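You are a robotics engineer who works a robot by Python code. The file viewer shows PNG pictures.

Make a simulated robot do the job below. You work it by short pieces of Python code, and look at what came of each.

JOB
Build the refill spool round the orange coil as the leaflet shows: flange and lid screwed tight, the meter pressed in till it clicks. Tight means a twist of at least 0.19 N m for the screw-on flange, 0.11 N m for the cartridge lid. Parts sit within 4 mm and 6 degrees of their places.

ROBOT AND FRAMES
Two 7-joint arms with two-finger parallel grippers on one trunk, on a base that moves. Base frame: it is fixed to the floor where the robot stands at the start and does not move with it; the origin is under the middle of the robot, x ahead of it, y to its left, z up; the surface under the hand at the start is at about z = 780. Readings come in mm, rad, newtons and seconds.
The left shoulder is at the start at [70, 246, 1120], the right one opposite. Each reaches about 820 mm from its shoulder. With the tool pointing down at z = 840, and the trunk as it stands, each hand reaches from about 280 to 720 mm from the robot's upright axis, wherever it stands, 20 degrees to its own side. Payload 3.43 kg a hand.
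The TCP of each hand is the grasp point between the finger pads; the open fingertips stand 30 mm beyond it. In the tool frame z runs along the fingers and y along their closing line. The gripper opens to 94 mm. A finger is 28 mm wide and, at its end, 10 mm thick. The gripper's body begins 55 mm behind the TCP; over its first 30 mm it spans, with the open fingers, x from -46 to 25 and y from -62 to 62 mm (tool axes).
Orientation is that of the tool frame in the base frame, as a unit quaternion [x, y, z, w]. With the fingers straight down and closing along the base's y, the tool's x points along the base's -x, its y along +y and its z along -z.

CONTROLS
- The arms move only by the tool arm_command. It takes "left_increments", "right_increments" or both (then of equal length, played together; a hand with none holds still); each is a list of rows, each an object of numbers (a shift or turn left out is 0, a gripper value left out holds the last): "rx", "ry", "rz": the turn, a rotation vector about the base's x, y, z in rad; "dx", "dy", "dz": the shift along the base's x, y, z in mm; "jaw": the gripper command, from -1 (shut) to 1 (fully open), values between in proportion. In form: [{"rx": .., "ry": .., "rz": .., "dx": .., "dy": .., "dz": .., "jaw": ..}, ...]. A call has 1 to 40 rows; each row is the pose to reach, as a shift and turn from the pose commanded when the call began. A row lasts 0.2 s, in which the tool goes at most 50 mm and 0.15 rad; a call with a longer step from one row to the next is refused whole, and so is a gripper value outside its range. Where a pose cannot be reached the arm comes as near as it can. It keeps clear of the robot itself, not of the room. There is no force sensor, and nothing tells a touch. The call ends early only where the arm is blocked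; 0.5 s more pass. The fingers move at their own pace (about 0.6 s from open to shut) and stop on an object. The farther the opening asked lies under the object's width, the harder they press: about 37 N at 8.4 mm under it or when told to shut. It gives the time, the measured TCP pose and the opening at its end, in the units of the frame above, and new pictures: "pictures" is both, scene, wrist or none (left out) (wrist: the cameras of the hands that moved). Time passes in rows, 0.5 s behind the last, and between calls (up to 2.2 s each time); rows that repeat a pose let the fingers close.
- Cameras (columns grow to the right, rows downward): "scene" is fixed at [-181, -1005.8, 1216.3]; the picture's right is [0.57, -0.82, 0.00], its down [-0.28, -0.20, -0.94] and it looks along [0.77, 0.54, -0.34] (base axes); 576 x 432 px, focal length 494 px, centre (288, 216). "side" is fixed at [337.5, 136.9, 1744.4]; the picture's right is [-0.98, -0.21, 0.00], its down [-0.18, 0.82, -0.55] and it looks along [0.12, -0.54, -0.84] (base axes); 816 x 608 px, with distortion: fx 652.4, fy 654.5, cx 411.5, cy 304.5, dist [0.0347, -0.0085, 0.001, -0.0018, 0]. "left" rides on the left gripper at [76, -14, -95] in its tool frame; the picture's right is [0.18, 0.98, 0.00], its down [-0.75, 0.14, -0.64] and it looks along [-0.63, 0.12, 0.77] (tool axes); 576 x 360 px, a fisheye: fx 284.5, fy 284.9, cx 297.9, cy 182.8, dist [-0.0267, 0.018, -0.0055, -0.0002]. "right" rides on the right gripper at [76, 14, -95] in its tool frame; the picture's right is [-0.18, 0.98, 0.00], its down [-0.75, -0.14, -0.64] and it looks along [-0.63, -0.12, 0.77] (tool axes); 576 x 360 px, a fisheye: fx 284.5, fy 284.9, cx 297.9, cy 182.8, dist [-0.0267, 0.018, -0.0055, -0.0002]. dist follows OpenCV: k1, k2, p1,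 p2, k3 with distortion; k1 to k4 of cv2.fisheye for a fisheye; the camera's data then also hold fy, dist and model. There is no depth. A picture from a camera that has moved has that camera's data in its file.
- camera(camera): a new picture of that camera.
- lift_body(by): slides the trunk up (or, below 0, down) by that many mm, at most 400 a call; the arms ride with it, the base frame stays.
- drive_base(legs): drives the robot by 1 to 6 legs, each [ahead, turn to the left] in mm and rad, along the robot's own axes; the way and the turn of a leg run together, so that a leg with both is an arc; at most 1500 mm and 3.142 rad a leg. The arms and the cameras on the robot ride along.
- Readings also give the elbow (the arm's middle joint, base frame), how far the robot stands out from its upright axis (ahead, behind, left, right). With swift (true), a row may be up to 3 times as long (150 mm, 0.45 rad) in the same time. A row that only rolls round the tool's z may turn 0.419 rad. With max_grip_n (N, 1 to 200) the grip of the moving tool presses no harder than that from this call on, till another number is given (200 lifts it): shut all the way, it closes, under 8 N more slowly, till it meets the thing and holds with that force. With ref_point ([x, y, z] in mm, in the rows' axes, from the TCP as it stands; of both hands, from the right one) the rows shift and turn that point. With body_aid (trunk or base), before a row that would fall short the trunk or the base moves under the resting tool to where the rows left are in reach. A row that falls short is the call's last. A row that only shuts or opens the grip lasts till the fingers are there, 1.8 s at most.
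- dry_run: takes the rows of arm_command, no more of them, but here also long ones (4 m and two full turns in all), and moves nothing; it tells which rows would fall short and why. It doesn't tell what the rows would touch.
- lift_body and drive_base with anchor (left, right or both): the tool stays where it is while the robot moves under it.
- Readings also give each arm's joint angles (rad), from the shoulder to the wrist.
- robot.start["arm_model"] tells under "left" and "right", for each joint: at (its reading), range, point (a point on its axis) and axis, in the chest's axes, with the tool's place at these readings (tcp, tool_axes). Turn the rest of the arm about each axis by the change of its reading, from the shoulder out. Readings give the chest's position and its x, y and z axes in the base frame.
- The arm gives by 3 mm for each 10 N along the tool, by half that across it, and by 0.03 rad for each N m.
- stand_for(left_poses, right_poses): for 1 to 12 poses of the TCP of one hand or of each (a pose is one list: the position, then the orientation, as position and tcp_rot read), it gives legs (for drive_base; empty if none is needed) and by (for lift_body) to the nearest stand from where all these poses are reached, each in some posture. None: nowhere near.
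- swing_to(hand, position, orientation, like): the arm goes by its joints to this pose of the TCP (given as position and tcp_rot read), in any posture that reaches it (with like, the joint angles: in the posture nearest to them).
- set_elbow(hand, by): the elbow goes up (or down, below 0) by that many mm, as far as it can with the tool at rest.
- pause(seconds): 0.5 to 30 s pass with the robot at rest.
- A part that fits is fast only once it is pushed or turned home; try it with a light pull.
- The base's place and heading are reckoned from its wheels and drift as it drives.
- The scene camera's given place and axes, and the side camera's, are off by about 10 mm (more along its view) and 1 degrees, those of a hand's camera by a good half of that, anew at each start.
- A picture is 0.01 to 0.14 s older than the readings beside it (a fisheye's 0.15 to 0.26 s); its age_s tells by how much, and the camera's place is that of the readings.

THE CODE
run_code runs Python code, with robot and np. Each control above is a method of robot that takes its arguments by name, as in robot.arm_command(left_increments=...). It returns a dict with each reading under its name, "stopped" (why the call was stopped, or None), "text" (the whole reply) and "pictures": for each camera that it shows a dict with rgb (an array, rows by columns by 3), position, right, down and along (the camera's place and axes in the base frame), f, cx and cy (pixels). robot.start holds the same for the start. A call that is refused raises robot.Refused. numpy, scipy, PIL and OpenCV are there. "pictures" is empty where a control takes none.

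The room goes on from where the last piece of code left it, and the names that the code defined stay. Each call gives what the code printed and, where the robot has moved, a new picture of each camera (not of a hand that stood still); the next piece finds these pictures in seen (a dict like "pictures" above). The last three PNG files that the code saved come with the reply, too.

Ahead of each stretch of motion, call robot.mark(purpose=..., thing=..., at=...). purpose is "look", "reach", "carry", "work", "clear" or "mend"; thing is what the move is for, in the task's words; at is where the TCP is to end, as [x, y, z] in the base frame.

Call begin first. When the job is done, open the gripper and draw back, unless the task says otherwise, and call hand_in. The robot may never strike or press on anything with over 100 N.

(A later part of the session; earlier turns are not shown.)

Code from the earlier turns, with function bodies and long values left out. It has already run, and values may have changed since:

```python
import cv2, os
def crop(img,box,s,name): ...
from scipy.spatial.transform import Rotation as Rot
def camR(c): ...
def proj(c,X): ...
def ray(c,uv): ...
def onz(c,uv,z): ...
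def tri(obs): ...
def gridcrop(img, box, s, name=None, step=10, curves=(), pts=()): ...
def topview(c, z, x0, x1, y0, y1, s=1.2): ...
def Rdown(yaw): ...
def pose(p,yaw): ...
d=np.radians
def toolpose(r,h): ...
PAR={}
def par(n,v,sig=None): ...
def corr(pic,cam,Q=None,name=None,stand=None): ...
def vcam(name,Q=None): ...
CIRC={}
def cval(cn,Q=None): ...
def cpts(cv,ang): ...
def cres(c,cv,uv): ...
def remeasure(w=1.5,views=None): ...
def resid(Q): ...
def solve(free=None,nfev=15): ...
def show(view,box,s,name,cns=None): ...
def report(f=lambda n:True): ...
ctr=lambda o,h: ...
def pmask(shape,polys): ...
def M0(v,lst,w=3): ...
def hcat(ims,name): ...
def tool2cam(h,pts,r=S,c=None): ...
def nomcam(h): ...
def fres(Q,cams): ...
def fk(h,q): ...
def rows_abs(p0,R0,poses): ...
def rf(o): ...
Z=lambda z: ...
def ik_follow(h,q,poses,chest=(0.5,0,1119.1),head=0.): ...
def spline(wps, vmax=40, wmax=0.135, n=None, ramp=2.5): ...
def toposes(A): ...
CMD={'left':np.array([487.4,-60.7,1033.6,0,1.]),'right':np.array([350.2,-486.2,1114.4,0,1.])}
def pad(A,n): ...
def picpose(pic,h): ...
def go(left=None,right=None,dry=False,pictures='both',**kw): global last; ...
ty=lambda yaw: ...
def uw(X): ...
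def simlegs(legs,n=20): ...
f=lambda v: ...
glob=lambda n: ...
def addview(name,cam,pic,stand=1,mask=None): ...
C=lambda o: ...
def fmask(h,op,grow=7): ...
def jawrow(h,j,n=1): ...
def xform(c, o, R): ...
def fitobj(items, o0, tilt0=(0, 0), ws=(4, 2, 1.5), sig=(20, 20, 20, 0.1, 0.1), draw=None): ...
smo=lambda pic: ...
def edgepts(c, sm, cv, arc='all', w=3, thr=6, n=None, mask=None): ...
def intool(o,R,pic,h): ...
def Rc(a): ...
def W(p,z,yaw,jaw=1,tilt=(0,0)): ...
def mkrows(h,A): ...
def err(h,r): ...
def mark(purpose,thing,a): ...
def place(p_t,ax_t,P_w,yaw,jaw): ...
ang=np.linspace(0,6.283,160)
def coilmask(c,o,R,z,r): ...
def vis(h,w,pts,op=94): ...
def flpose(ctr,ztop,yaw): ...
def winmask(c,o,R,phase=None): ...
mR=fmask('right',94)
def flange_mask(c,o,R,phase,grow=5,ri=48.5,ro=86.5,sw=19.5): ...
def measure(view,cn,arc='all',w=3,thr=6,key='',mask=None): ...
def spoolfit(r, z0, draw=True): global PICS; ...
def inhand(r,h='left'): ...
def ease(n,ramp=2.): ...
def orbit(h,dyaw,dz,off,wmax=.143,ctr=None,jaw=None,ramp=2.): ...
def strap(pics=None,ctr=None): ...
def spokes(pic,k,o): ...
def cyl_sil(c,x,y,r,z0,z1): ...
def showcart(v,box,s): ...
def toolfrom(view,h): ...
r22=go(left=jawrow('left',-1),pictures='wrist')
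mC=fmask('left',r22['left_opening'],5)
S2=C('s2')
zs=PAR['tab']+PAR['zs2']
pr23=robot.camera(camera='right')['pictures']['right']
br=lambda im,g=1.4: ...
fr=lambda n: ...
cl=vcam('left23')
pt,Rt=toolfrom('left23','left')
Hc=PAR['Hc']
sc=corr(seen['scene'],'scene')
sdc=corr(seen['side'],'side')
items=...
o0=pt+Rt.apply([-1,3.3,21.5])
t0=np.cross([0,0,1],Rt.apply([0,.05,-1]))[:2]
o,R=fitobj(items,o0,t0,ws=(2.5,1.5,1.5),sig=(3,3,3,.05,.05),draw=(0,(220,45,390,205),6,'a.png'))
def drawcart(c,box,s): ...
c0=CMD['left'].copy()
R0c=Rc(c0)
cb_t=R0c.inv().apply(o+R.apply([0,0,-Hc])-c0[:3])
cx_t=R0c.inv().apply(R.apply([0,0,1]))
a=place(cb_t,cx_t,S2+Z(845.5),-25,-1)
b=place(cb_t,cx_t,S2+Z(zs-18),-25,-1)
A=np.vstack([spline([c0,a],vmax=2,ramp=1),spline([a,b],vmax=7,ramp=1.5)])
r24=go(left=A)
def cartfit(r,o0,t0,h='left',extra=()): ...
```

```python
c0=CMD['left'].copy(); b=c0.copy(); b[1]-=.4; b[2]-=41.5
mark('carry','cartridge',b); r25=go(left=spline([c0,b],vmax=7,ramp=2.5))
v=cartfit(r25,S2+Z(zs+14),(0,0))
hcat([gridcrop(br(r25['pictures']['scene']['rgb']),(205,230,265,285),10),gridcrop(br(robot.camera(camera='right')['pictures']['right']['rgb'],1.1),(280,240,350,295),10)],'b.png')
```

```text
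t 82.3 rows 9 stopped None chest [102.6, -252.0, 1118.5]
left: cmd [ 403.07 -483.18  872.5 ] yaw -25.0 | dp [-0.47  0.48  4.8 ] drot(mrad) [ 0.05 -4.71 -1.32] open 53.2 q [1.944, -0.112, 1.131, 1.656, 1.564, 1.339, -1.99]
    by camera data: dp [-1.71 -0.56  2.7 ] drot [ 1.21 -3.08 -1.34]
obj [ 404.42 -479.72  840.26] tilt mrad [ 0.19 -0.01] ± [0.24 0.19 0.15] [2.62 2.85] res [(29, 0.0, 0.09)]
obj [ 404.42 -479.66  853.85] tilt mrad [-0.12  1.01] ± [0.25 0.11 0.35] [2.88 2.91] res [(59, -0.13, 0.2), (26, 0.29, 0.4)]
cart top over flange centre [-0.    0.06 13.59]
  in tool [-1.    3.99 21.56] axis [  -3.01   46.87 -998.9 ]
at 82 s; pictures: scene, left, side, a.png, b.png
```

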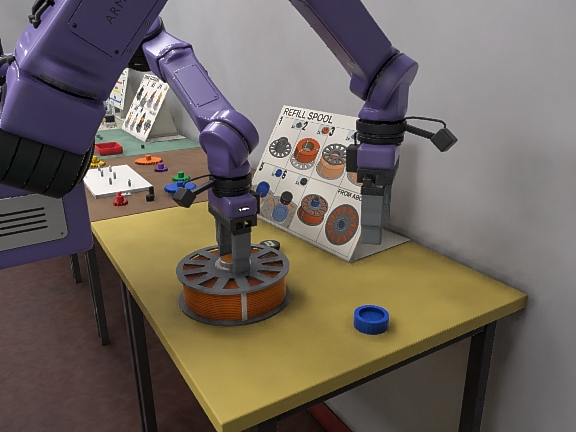

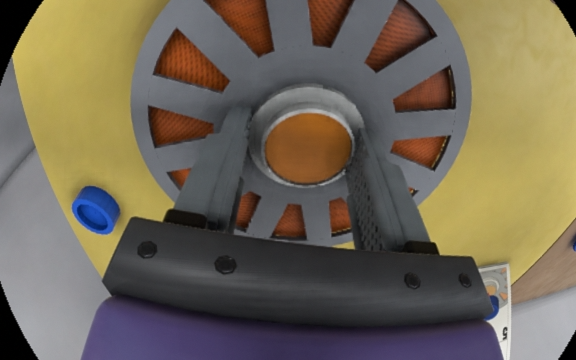

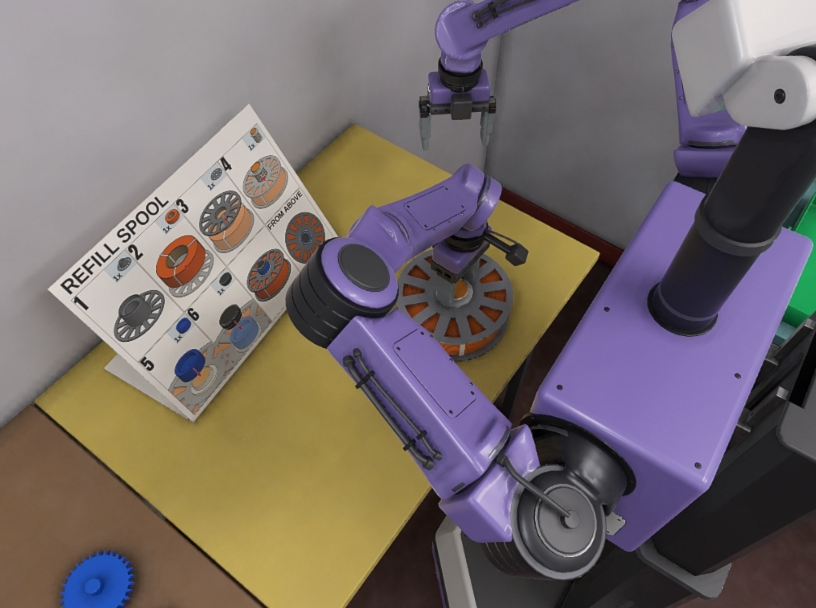

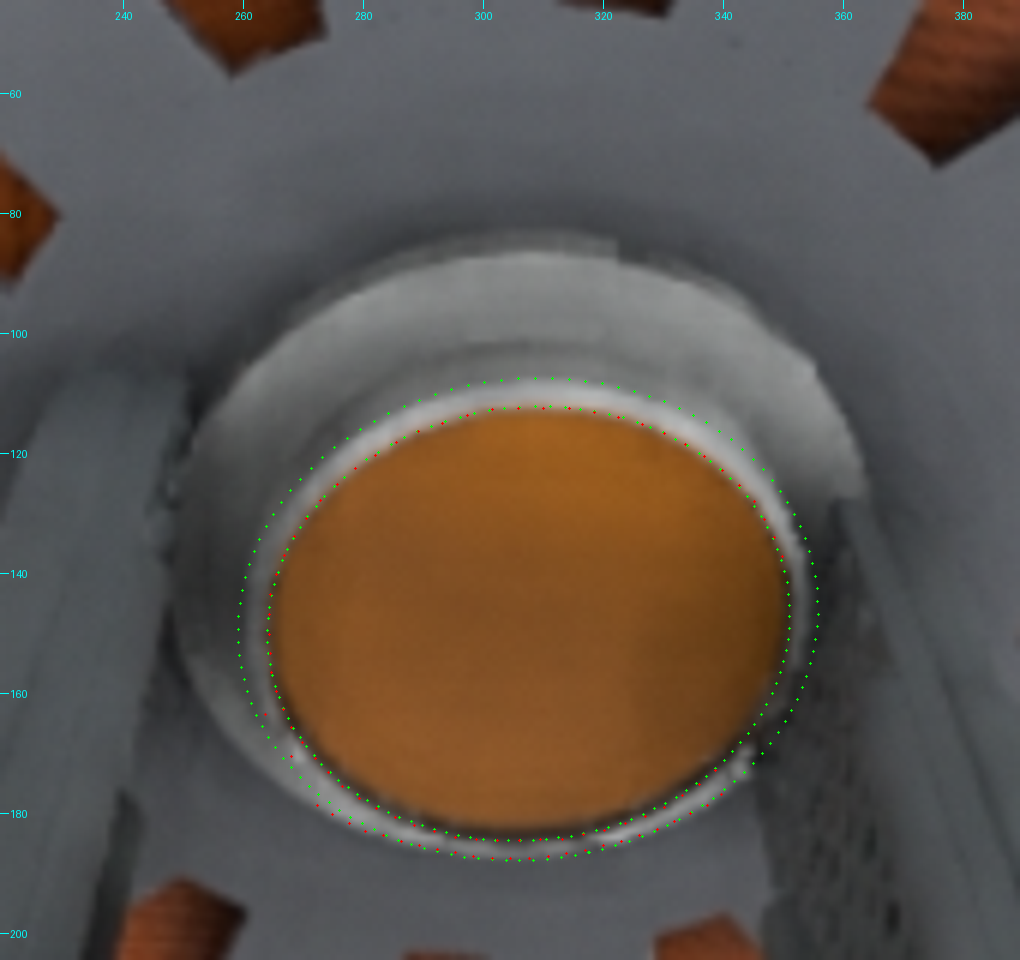

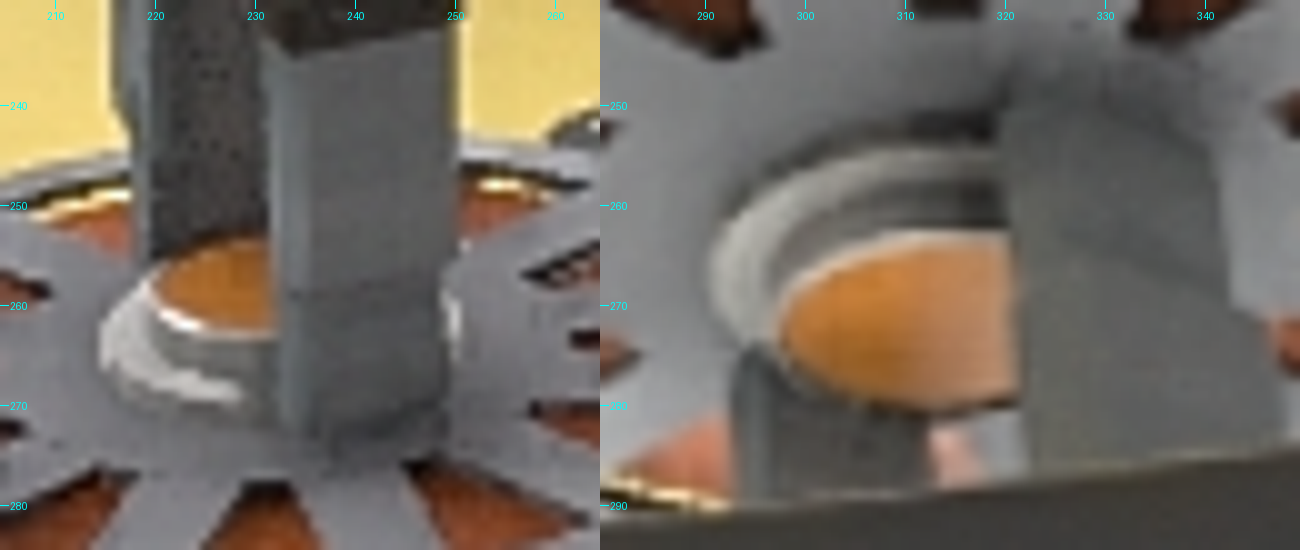

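```python
c0=CMD['left'].copy(); a=c0.copy(); a[2]+=2.5; a2=a.copy(); a2[4]=.6
up=W(S2+[3,0,0],905,-25,.6); wm=W(C('met'),925,-45,.5)
A=np.vstack([[a,a2],spline([a2,up,W((500,-443),925,-35,.5),wm],vmax=34,ramp=2.5)]); go(left=A,dry=True)
mark('clear','cartridge',wm); r26=go(left=A)
```

```text
dry 12 rows: every row is in reach
t 85.4 rows 12 stopped None chest [103.9, -252.8, 1119.9]
left: cmd [ 599.24 -410.42  925.  ] yaw -45.0 | dp [0.56 0.62 0.7 ] drot(mrad) [ 2.17 -5.23  3.2 ] open 70.6 q [1.99, 0.26, 1.031, 1.513, 1.614, 1.431, -2.904]
    by camera data: dp [ 0.11  0.84 -0.16] drot [ 2.41 -3.84  5.6 ]
at 85 s; pictures: scene, left, side
```

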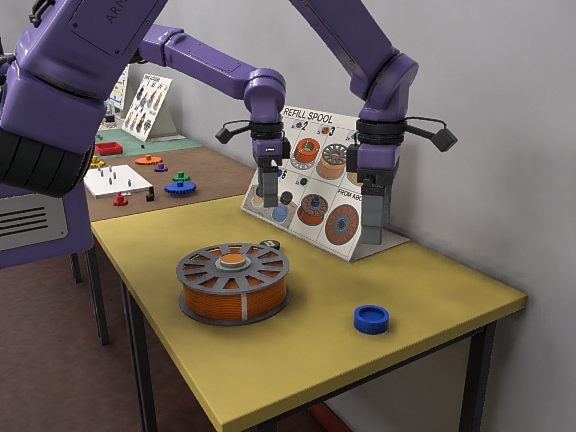

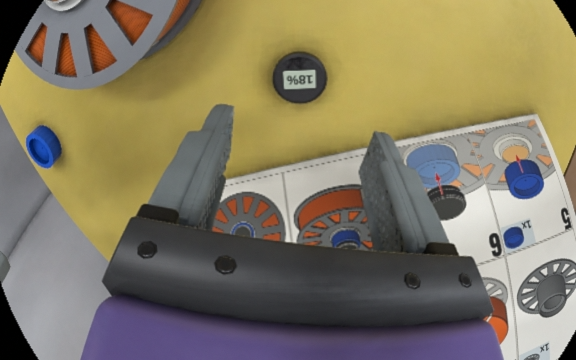

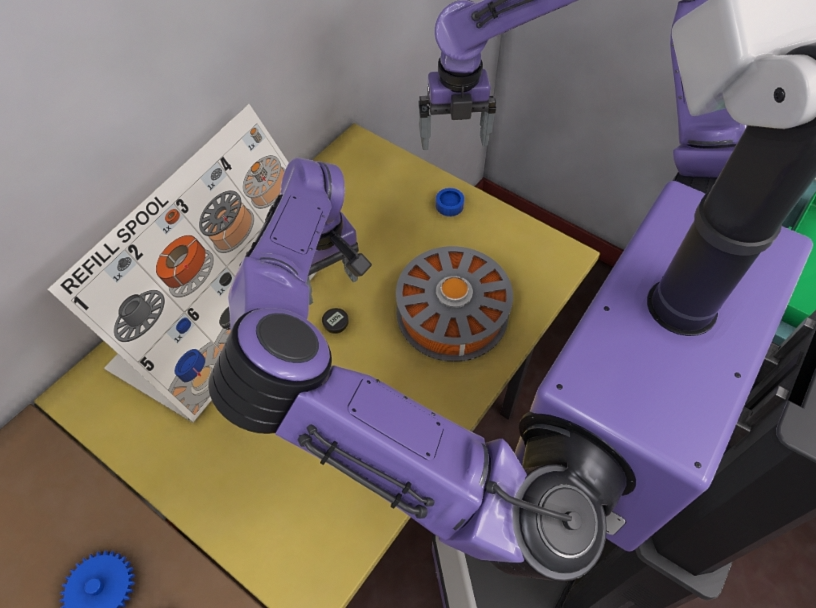

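```python
pr26=robot.camera(camera='right')['pictures']['right']
par('s3.x',405,2); par('s3.y',-478.6,2); par('c3.x',405,2); par('c3.y',-478.6,2); par('zc3',75.5,3)
for k in [k for k in CIRC if k.startswith('s2_')]: CIRC['s3_'+k[3:]]=('s3',)+CIRC[k][1:]
CIRC.update(c3_top=('c3',['tab','zc3'],'Rneck'),c3_col=('c3',['tab','zc3','-Hc','Hcol'],'Rcol'))
addview('left26','left',seen['left'],mask=fmask('left',70.6)); addview('right26','right',pr26,mask=mR); addview('scene26','scene',seen['scene'],mask=pmask((432,576),[[(258,238),(281,238),(281,254),(258,248)]])); addview('side26','side',seen['side'])
M0('left26',[('met_top',['all',1]),('s3_rim',[(-60,-5),(1,1,-2)]),('lid_top','far')],3)
M0('right26',[('lid_top','far'),'lid_rec',('s3_rim',['near',-1]),('s3_rim',[(-30,20),(1,1,-2)]),('s3_rim',[(150,200),(1,1,-2)]),('s3_low',['near',-1]),('s3_low0',['near',(1,1,0)]),('c3_top',['all',(-1,0,2)]),('c3_col',['all',-1])],2)
M0('scene26',[('s3_rim',['far',(1,1,-2)]),('s3_rimb',['near',(1,0,-1)]),('s3_low',['near',-1]),('s3_low0',['near',(1,1,0)]),('c3_top',['all',(-1,0,2)])],2)
M0('side26',[('s3_rim',['far',(1,1,-2)]),('s3_rimb',['near',(1,0,-1)]),('c3_top',['all',(-1,0,2)]),('c3_col',['all',-1])],2)
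nv=['left26','right26','scene26','side26']; fr=lambda n:n.split('.')[0] in nv+['s3','c3','zc3','met','Rmet','Hmet']
print(solve(fr)); remeasure(1.5,nv); print(solve(fr)); report(fr)
wl=W(C('lid'),814.6,148,.6); A=spline([CMD['right'],W(C('lid'),850,146,.6),wl],vmax=32); C3=C('c3')
go(right=np.vstack([A,[W(C('lid'),900,150,0)],[W(C3,900,190,0)]]+[W(C3,882,y,0) for y in range(190,-131,-40)]),dry=True)
mark('reach','cartridge lid',wl); r27=go(right=A)
show('left26',(260,40,340,115),10,'a.png')
```

```text
473.8809418440158
471.55237053744514
met.x=599.2±0.2, met.y=-410.3±0.1, Rmet=22.8±0.1, Hmet=15.4±0.2, s3.x=405.1±0.1, s3.y=-478.6±0.1, c3.x=405.0±0.2, c3.y=-478.0±0.2, zc3=76.2±0.2, left26.t0=-0.4±0.3, left26.r0=0.6±1.2, left26.t1=-0.6±0.3, left26.r1=-1.9±1.0, left26.t2=-0.9±0.4, left26.r2=-0.6±0.9, right26.t0=0.2±0.3, right26.r0=-1.9±1.1, right26.t1=1.0±0.4, right26.r1=0.1±1.1, right26.t2=-0.1±0.3, right26.r2=-0.0±0.9
dry 20 rows: every row is in reach
t 87.5 rows 9 stopped None chest [104.0, -252.8, 1119.9]
right: cmd [ 456.26 -722.41  814.6 ] yaw 148.0 | dp [ 0.14 -1.69  1.3 ] drot(mrad) [-4.4  -0.82  3.55] open 74.7 q [2.253, 0.469, 0.169, 1.742, -0.572, -0.742, -2.377]
    by camera data: dp [ 0.55  0.16 -0.84] drot [ 0.39 -0.99  0.76]
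at 88 s; pictures: scene, right, side, a.png
```

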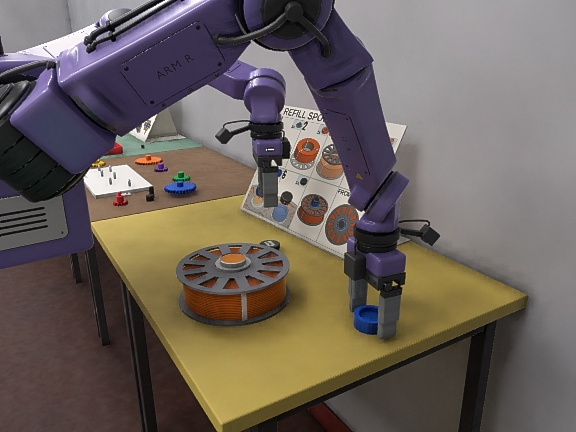

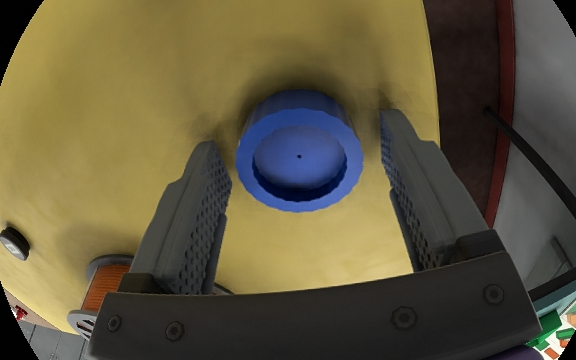

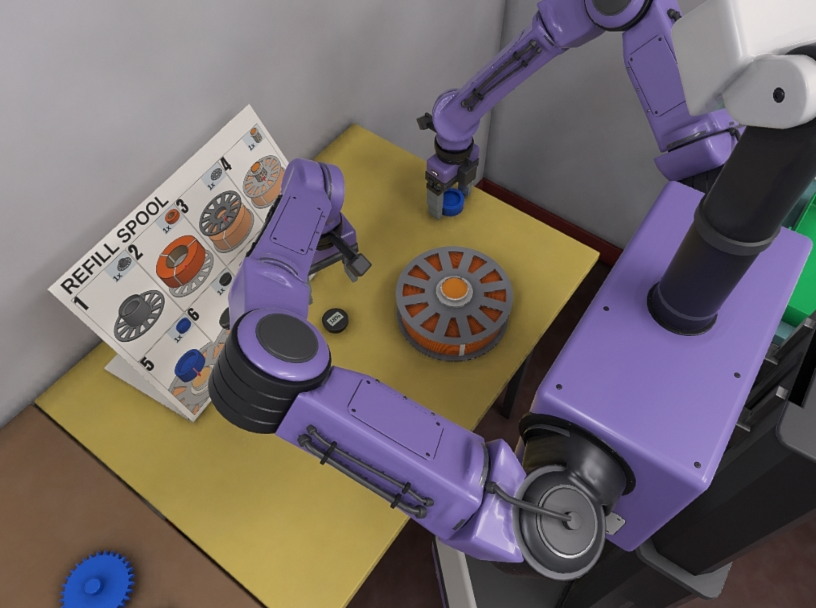

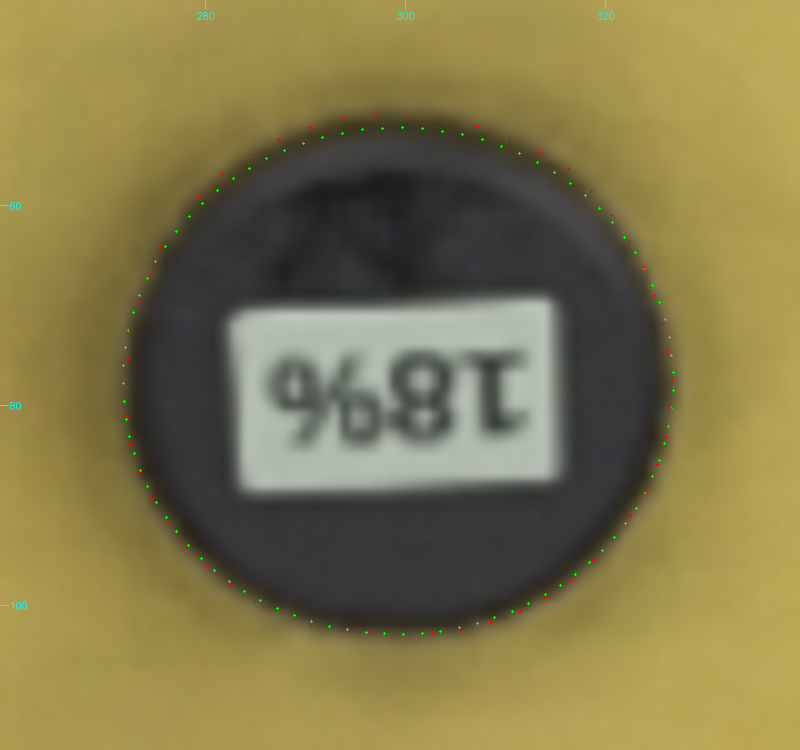

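```python
Hl_=PAR['Hlid']
lidC=[(0,27.6,['far',(1,1,-2)]),(0,PAR['Rrec'],['far',1]),(0,PAR['Rrec'],['near',(0,0,1)]),(-Hl_,27.6,['near',(1,1,-2)])]
def lidfit(r,o0,h='right',draw=None,cs=None):
    pic=r['pictures'][h]; o,R=fitobj([(corr(pic,h),smo(pic),fmask(h,r[h+'_opening'],3),cs or lidC)],o0,sig=(3,3,3,.03,.03),ws=(4,2,1.5),draw=draw); a,ax=intool(o,R,pic,h); return o,R,a,ax
o,R,a,ax=lidfit(r27,C('lid')+Z(800),draw=(0,(220,75,380,225),6,'a.png'))
c=corr(r27['pictures']['right'],'right'); 
for z in(-6,-7,-8,-9,-10): print(z,proj(xform(c,o,R),[0,0,z]),end=' ')
print()
if np.hypot(a[0],a[1])<2.5:
    r28=go(right=jawrow('right',-1),pictures='wrist'); o,R,la_t,lax_t=lidfit(r28,C('lid')+Z(800),draw=(0,(220,75,380,225),6,'b.png'))
```

```text
obj [ 456.41 -721.45  796.7 ] tilt mrad [ 4.14 -2.02] ± [0.08 0.08 0.15] [4.98 4.  ] res [(50, -0.04, 0.21), (38, 0.07, 0.16), (27, -0.07, 0.16), (41, 0.03, 0.25)]
  in tool [-0.78 -0.46 17.06] axis [   1.11    3.72 -999.99]
-6 [[298.92 158.66]] -7 [[298.89 157.39]] -8 [[298.86 156.13]] -9 [[298.84 154.9 ]] -10 [[298.81 153.67]] 
t 88.5 rows 1 stopped None chest [103.9, -252.7, 1119.9]
right: cmd [ 456.26 -722.41  814.6 ] yaw 148.0 | dp [ 0.04 -1.79  1.  ] drot(mrad) [-4.4  -0.82  3.55] open 54.9 q [2.251, 0.469, 0.169, 1.742, -0.572, -0.742, -2.377]
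    by camera data: dp [ 0.46  0.15 -1.15] drot [ 0.24 -1.02  0.66]
obj [ 456.25 -722.01  798.94] tilt mrad [4.59 1.74] ± [0.08 0.11 0.15] [6.19 3.84] res [(41, -0.01, 0.19), (38, 0.06, 0.19), (21, -0.01, 0.28), (40, 0.02, 0.21)]
  in tool [-0.54  0.04 14.52] axis [   4.64    2.23 -999.99]
at 89 s; pictures: scene, right, side, a.png, b.png
```

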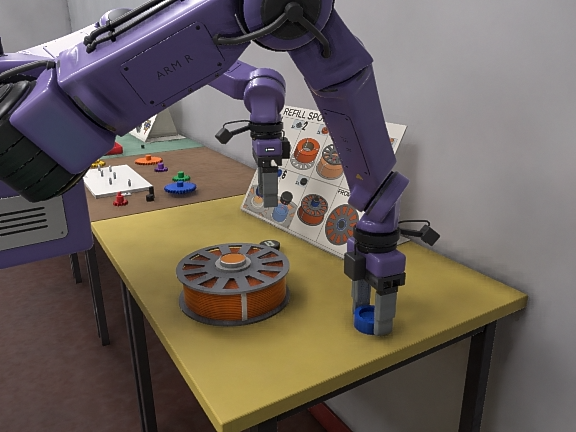

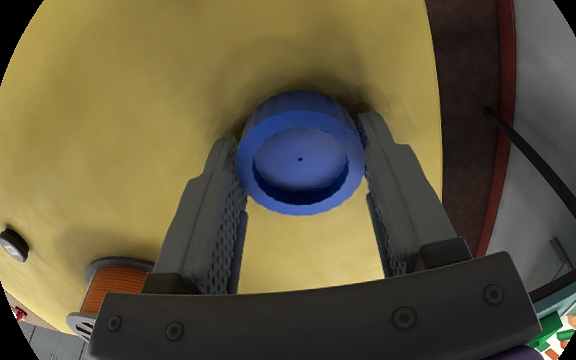

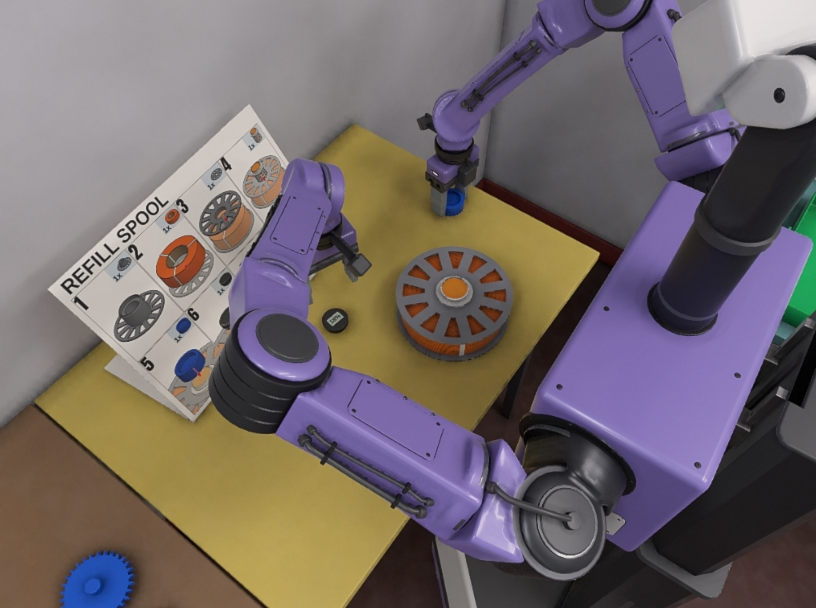

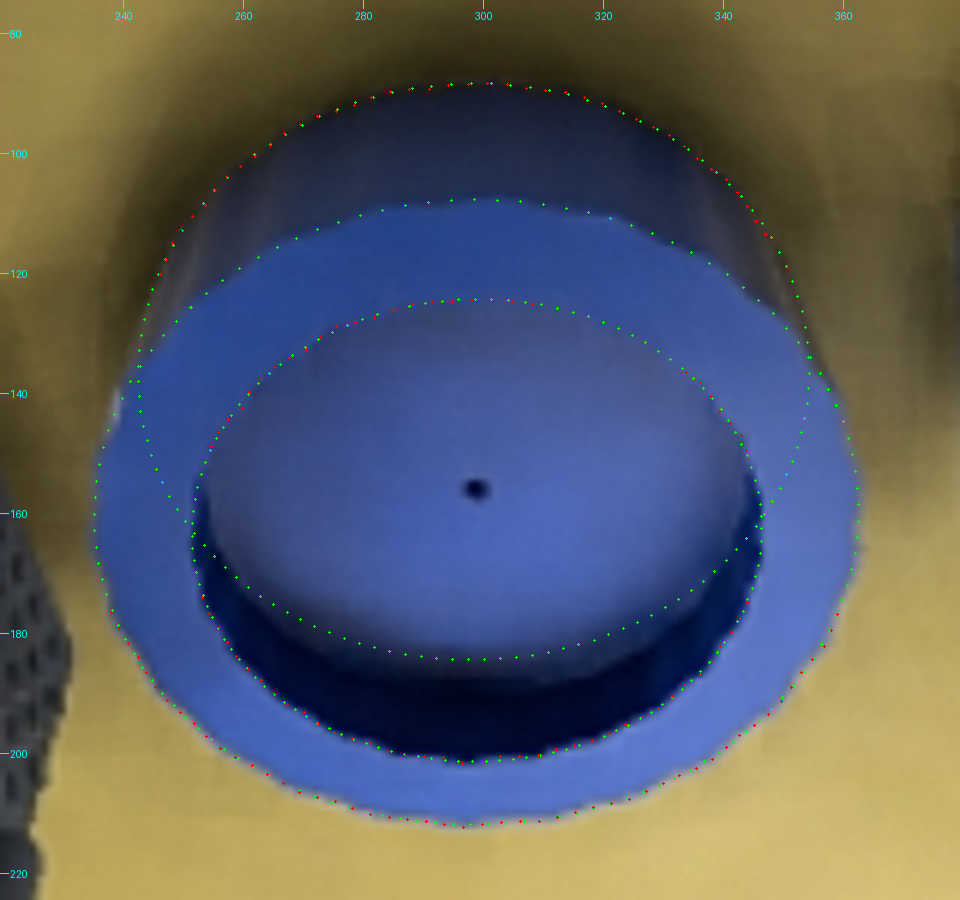

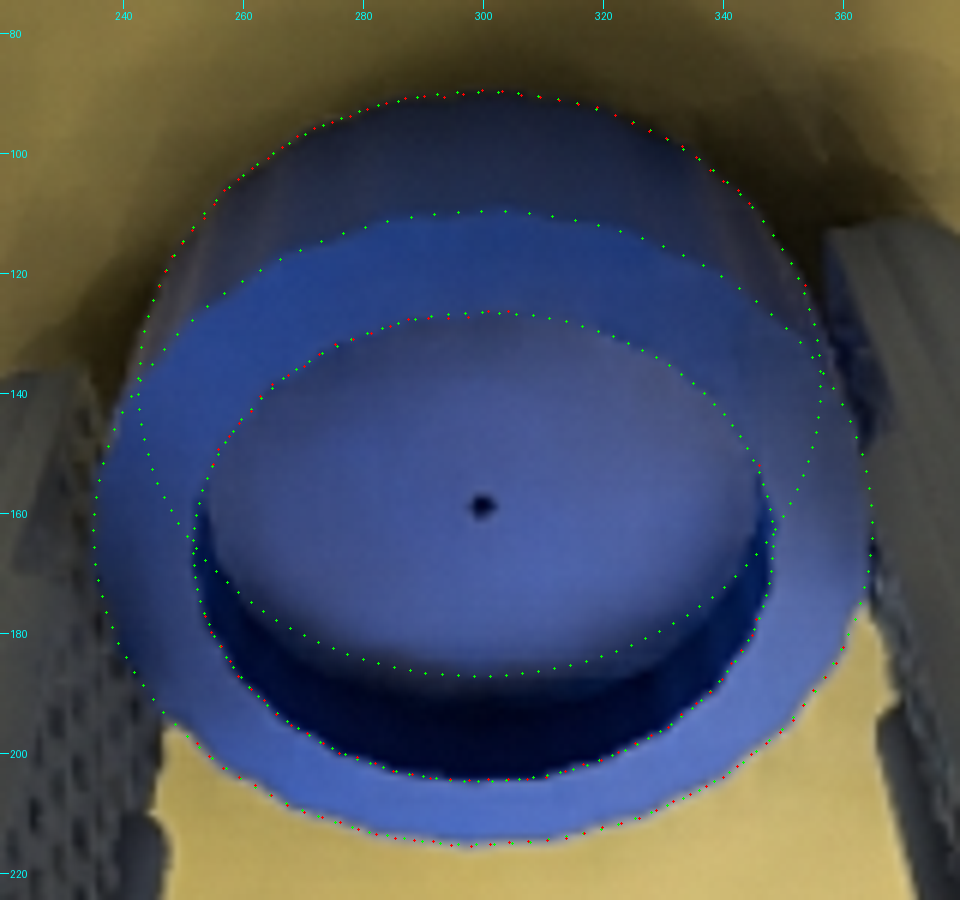

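```python
yl=188; zn=PAR['tab']+PAR['zc3']; print(zn)
w=W(C3,zn+6+35.5,yl,-1); w[:2]-=Rc(w).apply([la_t[0],la_t[1],0])[:2]
A=spline([CMD['right'],W(C('lid')+[0,4,0],865,150,-1),W(C('lid')*.6+C3*.4,908,164,-1),W(C('lid')*.08+C3*.92,905,yl-3,-1),w],vmax=32,ramp=2.5); print(A[:,:3].round())
go(right=A,dry=True); mark('carry','cartridge lid',w); r29=go(right=A); print([l for l in r29['text'].split('\n') if 'allow' in l])
```

```text
855.0846307823599
[[ 456. -722.  820.]
 [ 456. -722.  838.]
 [ 456. -718.  867.]
 [ 452. -697.  887.]
 [ 446. -671.  899.]
 [ 440. -643.  906.]
 [ 434. -614.  908.]
 [ 427. -586.  908.]
 [ 421. -557.  907.]
 [ 415. -528.  906.]
 [ 409. -499.  905.]
 [ 406. -483.  899.]
 [ 406. -478.  897.]]
dry 13 rows: every row is in reach
t 91.6 rows 13 stopped None chest [103.9, -252.5, 1120.3]
right: cmd [ 405.54 -477.92  896.58] yaw 188.0 | dp [ 0.96 -0.58  0.92] drot(mrad) [-1.99 -0.14  0.42] open 54.9 q [2.552, 0.185, 0.572, 2.236, -0.627, -0.737, -2.34]
    by camera data: dp [ 1.54 -0.71 -0.64] drot [-1.62  0.68 -0.9 ]
["right joints allow a turn about the tool's z of: [2.443, -1.222]"]
at 92 s; pictures: scene, right, side
```

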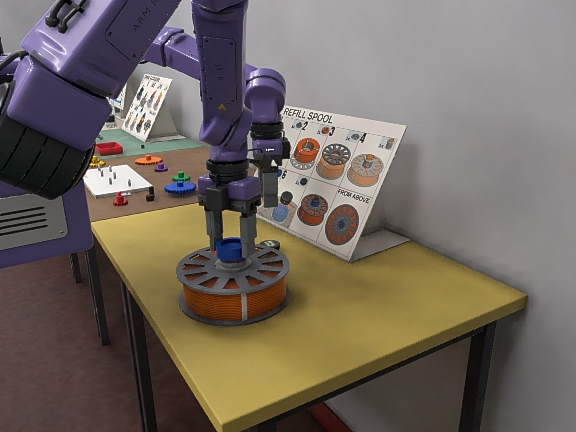

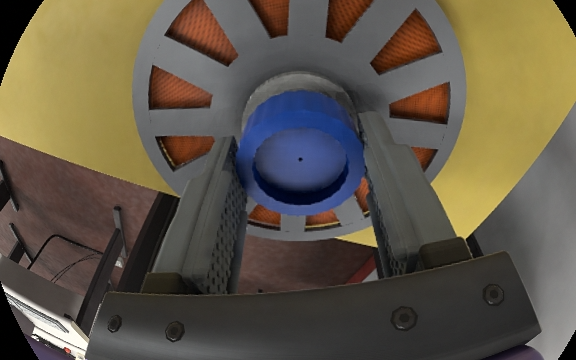

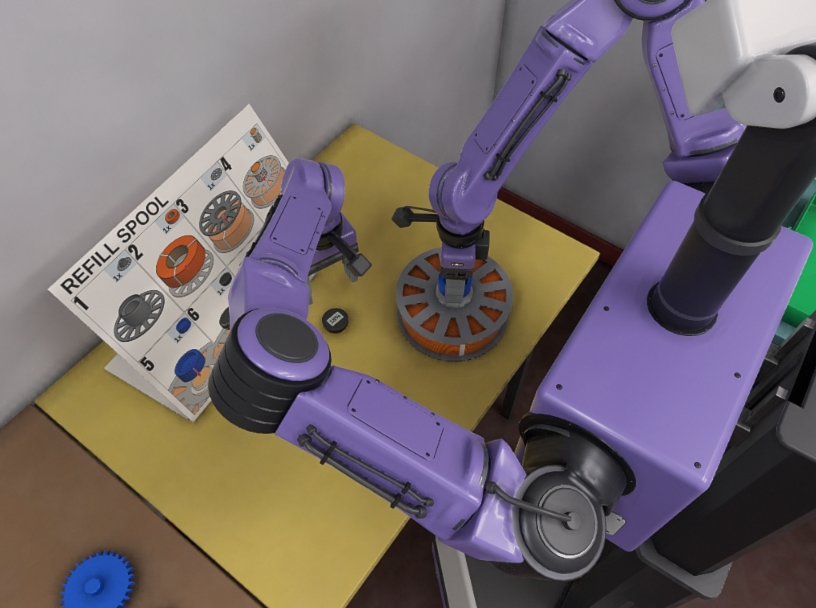

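```python
def lidmask(c,o,R,grow=5):
    m=np.zeros(c['rgb'].shape[:2],np.uint8); cc=xform(c,o,R)
    cv2.fillConvexPoly(m,cv2.convexHull(np.int32(np.vstack([proj(cc,cpts((0,0,z,27.8),ang)) for z in(0,-21)]))),1); return cv2.dilate(m,np.ones((grow,grow),np.uint8))>0
lidC2=[(0,27.6,['far',(1,1,-2)]),(0,PAR['Rrec'],['far',1]),(0,PAR['Rrec'],['near',(0,0,1)]),(-Hl_,27.6,['near',(1,1,-2)])]
def lidrel(r,h='right',name='a.png'):
    pic=r['pictures'][h]; c=corr(pic,h); sm=smo(pic); m=fmask(h,r[h+'_opening'],5); pt,Rt=picpose(pic,h)
    o,R,a,ax=lidfit(r,pt+Rt.apply(la_t),cs=lidC2)
    of,Rf_=fitobj([(c,sm,m|lidmask(c,o,R),[(0,PAR['Rf'],['all',None][0])])],C('s3')+Z(zs),sig=(3,3,3,.003,.003),ws=(4,2,1.5))
    oc,_=fitobj([(c,sm,m|lidmask(c,o,R),[(0,31,['near',-1])])],of+C3-C('s3')+Z(4.7),sig=(1.5,1.5,.2,.001,.001),ws=(3,1.5))
    print('lid top over flange',o-of,'lid bottom',o+R.apply([0,0,-Hl_])-of,'collar',oc-of,'lid tilt',R.as_rotvec()*1000)
    gridcrop(br(pic['rgb'],1.3),(215,55,385,225),6,name,step=20,curves=[proj(xform(c,o,R),np.vstack([cpts((0,0,z,rr),ang) for z,rr in((0,27.6),(-Hl_,27.6),(0,20.5))])),proj(c,np.vstack([cpts((*oc,31),ang),cpts((oc[0],oc[1],of[2],31),ang)]))])
    return o-of,oc-of,R
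v,vc,R=lidrel(r29)
c0=CMD['right']
go(right=[c0+[0,0,-12,-d(k),0,0,0] for k in range(0,321,20)],dry=True)
gridcrop(br(seen['scene']['rgb']),(200,225,265,285),12,'b.png')
```

```text
obj [ 406.55 -478.81  881.37] tilt mrad [3.08 8.87] ± [0.1  0.09 0.15] [5.78 3.49] res [(41, -0.02, 0.21), (38, 0.04, 0.17), (22, -0.02, 0.21), (45, 0.01, 0.25)]
  in tool [-0.53  0.08 14.57] axis [   7.46    5.78 -999.96]
obj [ 405.71 -479.1   839.94] tilt mrad [ 0.31 -0.16] ± [0.25 0.19 0.15] [2.68 2.72] res [(38, 0.01, 0.04)]
obj [ 405.76 -478.73  844.68] tilt mrad [-0.01 -0.04] ± [0.11 0.15 0.2 ] [1. 1.] res [(42, -0.07, 0.32)]
lid top over flange [ 0.84  0.3  41.43] lid bottom [ 0.65  0.36 20.43] collar [0.05 0.38 4.74] lid tilt [3.08 8.87 0.  ]
dry 17 rows: every row is in reach
at 92 s; pictures: scene, side, a.png, b.png
```

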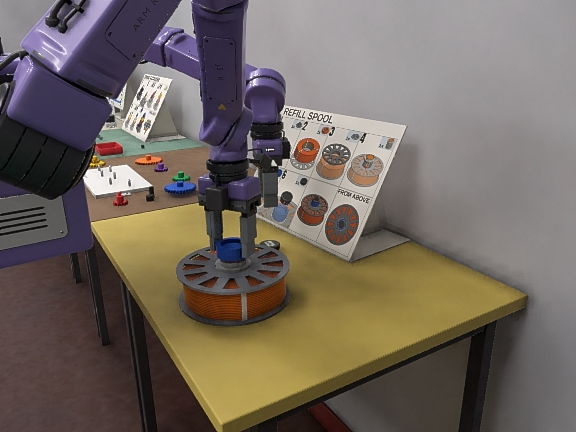

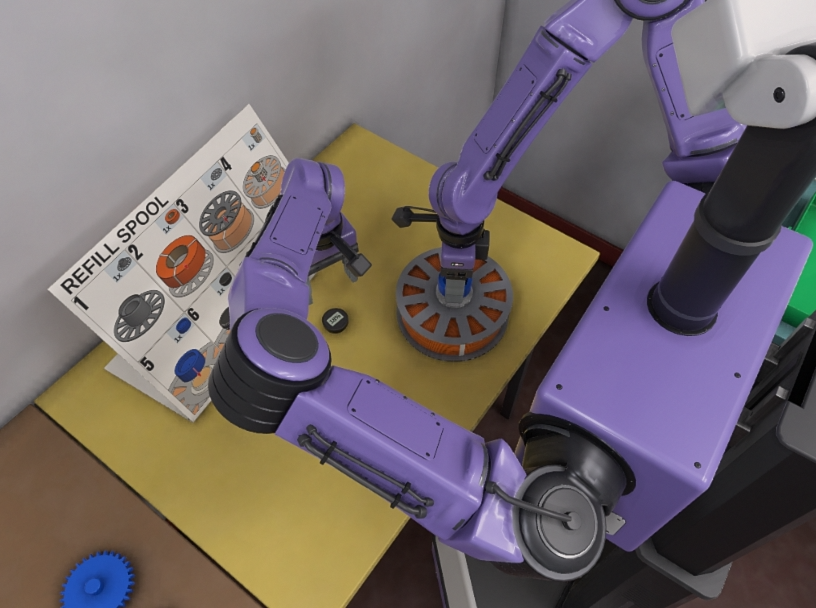

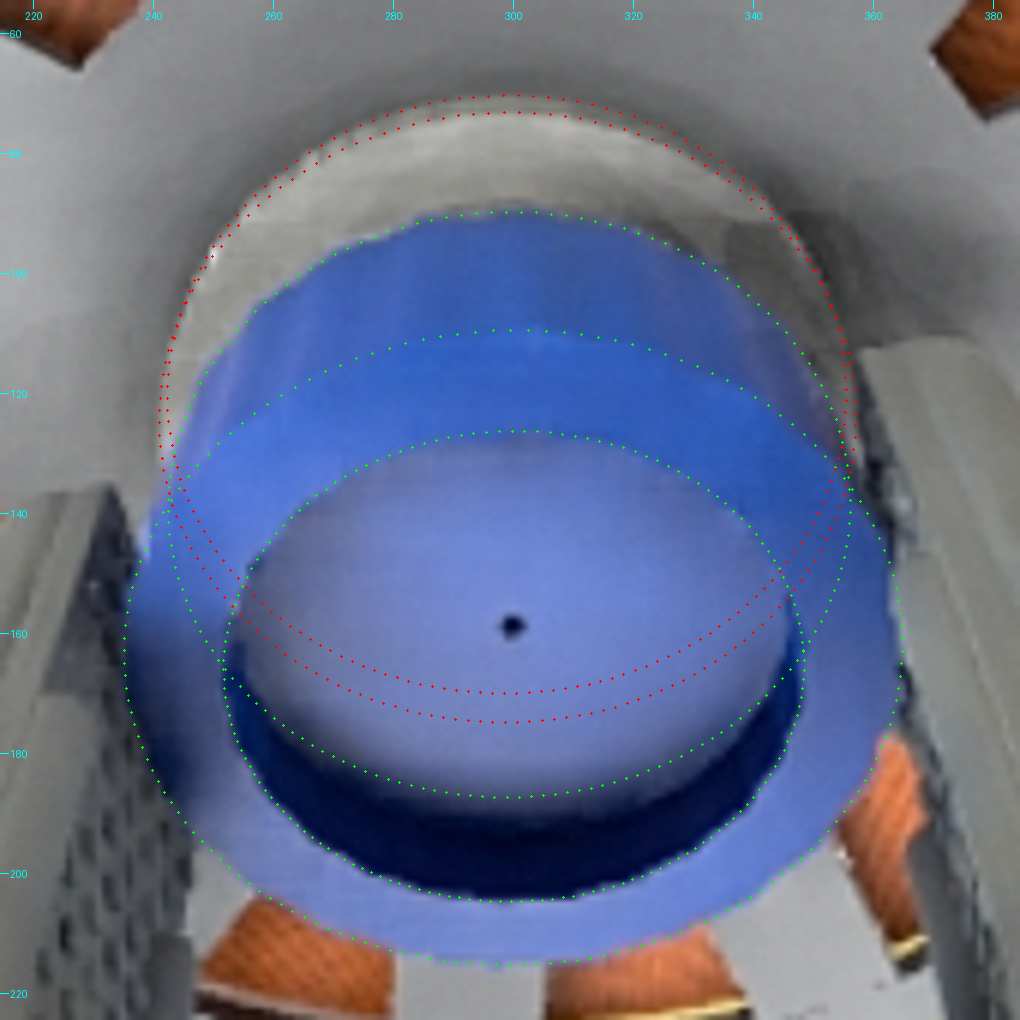

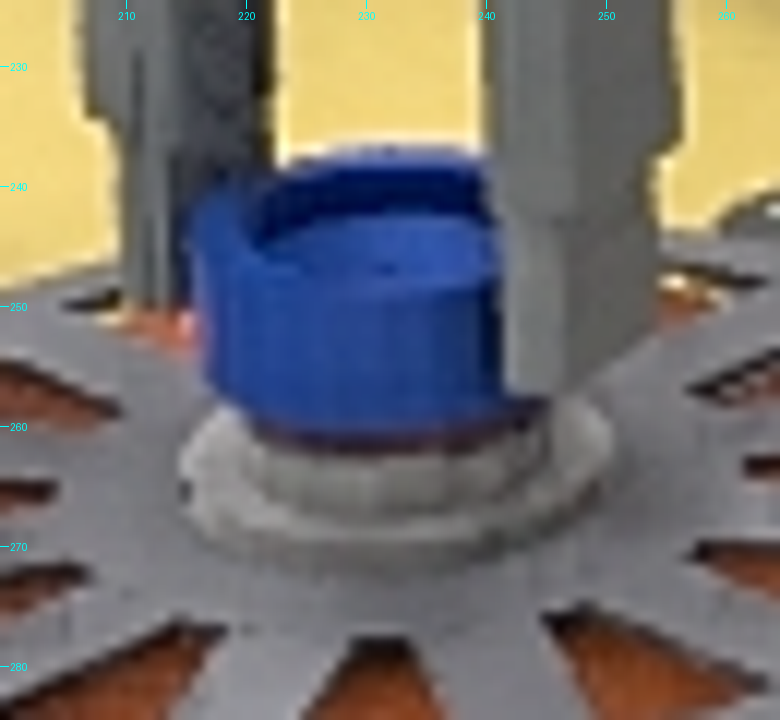

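```python
c0=CMD['right'].copy(); a=c0.copy(); a[:3]+=[-.6,0,-3]; b=a.copy(); b[2]=c0[2]-14
mark('carry','cartridge lid',b); r30=go(right=spline([c0,a,b],vmax=3.2,ramp=1.5))
v,vc,R=lidrel(r30); print([l for l in r30['text'].split('\n') if 'allow' in l])
gridcrop(br(r30['pictures']['scene']['rgb']),(200,225,265,285),12,'b.png')
```

```text
t 93.0 rows 6 stopped None chest [105.1, -252.0, 1120.6]
right: cmd [ 404.94 -477.92  882.58] yaw 188.0 | dp [ 1.16 -0.38  2.72] drot(mrad) [-1.99 -0.14  0.42] open 54.9 q [2.525, 0.164, 0.56, 2.231, -0.656, -0.7, -2.334]
    by camera data: dp [ 1.01 -1.11  2.88] drot [-2.99  0.96 -0.01]
obj [ 405.41 -479.23  870.88] tilt mrad [2.12 9.35] ± [0.1  0.08 0.15] [5.71 3.48] res [(41, -0.01, 0.22), (38, 0.03, 0.19), (21, 0.02, 0.18), (42, 0.02, 0.24)]
  in tool [-0.53  0.08 14.59] axis [   7.59    6.22 -999.95]
obj [ 405.01 -480.03  840.29] tilt mrad [-0.32  0.04] ± [0.26 0.2  0.14] [2.63 2.68] res [(38, 0.01, 0.06)]
obj [ 405.19 -479.09  845.03] tilt mrad [ 0.   -0.05] ± [0.1  0.16 0.2 ] [1. 1.] res [(39, -0.08, 0.3)]
lid top over flange [ 0.41  0.8  30.59] lid bottom [0.21 0.84 9.58] collar [0.18 0.94 4.74] lid tilt [2.12 9.35 0.  ]
["right joints allow a turn about the tool's z of: [2.443, -1.222]"]
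at 93 s; pictures: scene, right, side, a.png, b.png
```

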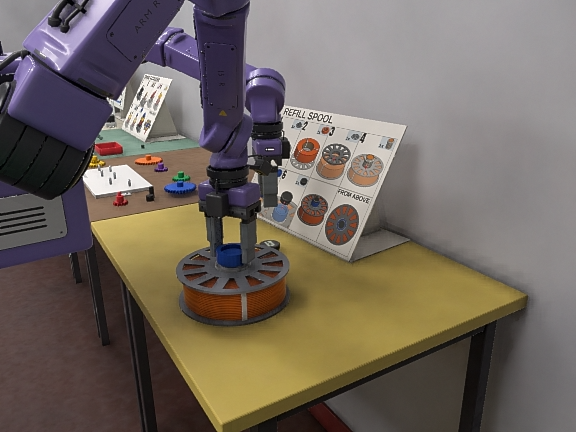

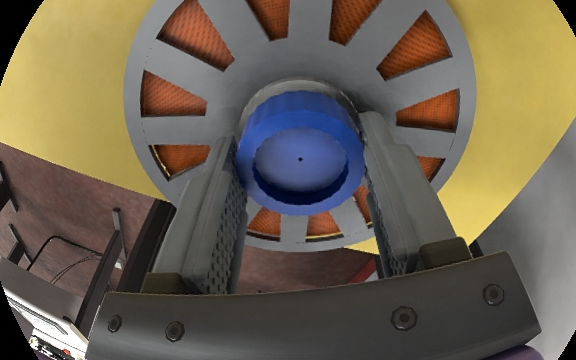

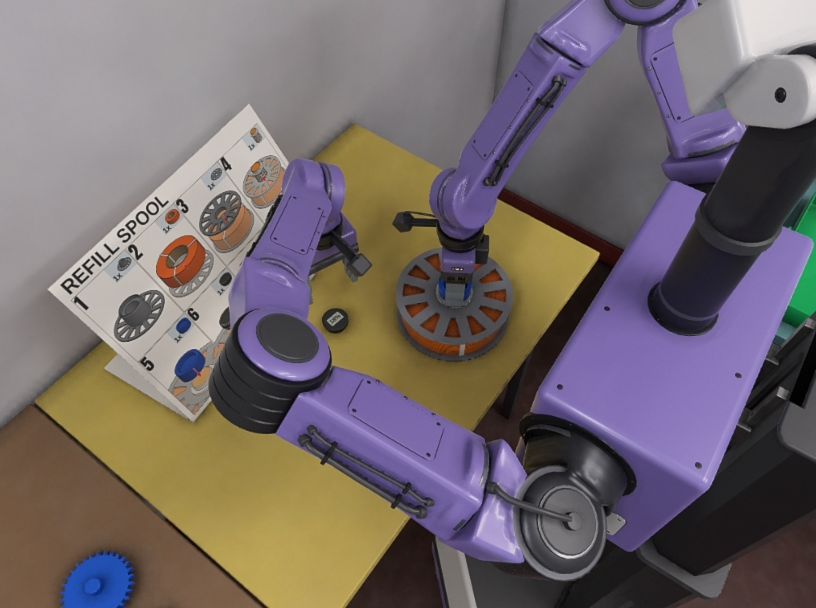

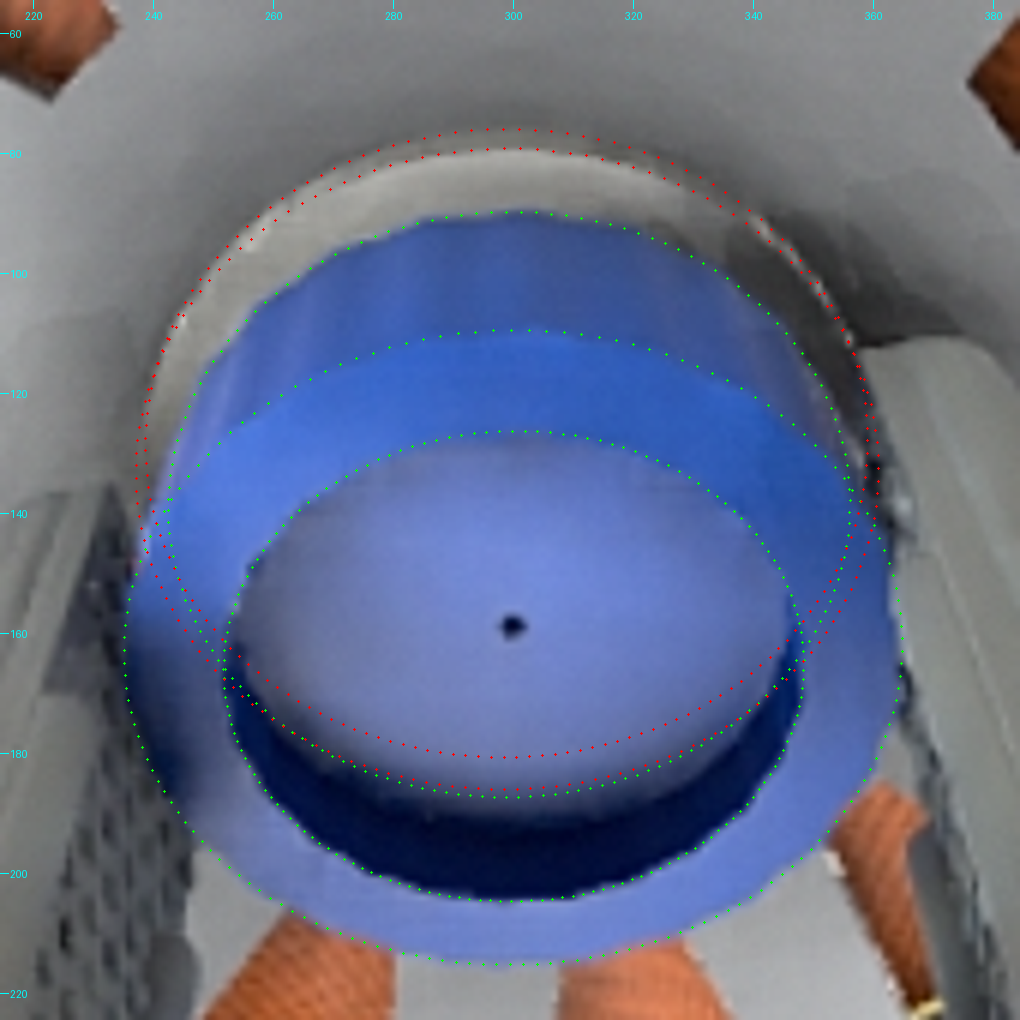

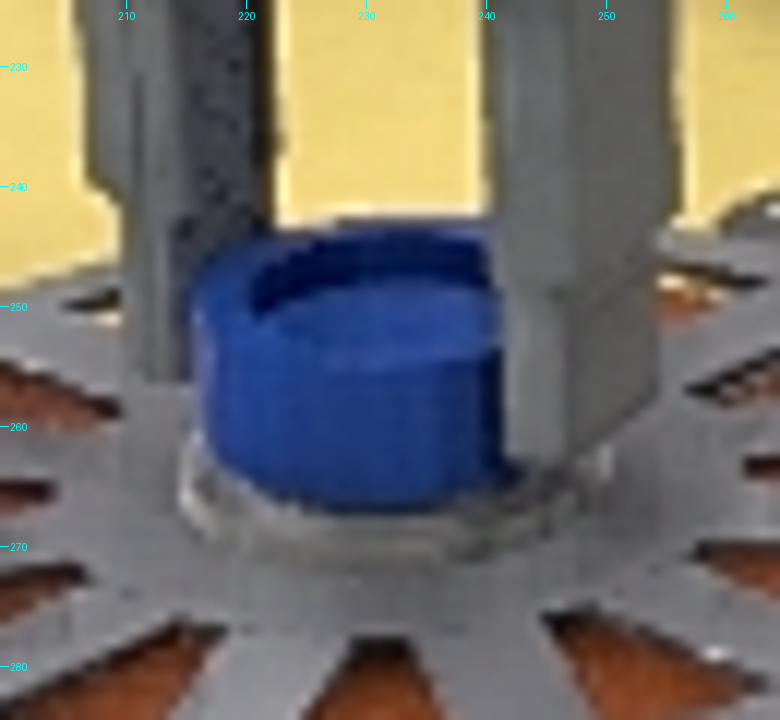

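```python
def roll(h,dyaw,wmax=.33,ramp=2.,start=None,jaw=None):
    c=(CMD[h] if start is None else start).copy(); n=1
    while np.max(np.diff(np.r_[0,ease(n,ramp)]))*abs(d(dyaw))>wmax: n+=1
    A=np.array([c]*n); A[:,3]+=d(dyaw)*ease(n,ramp)
    if jaw is not None: A[:,4]=jaw
    return A
a=CMD['right'].copy(); a[2]-=1.5
B=np.vstack([[a],roll('right',-290,start=a)]); r=go(right=B,dry=True)
q=np.array(r30['right_joint angles']); print(r30['right_elbow'],r30['left_position'],r30['left_elbow'])
p,R,pts,axs=fk('right',q); Rch=Rot.from_euler('z',d(-21.3)); print(Rch.apply(pts)+r30['chest position'])
```

```text
dry 19 rows: every row is in reach
[241.5, -604.3, 1339.7] [598.1, -410.0, 926.1] [526.1, -100.6, 1220.9]
[[ 105.97 -442.21 1120.7 ]
 [  80.83 -506.68 1120.7 ]
 [ 121.86 -537.89 1190.67]
 [ 243.7  -604.25 1341.31]
 [ 314.22 -566.62 1264.3 ]
 [ 406.66 -477.17 1076.71]
 [ 406.58 -477.17 1021.71]]
at 93 s; pictures: scene, side
```

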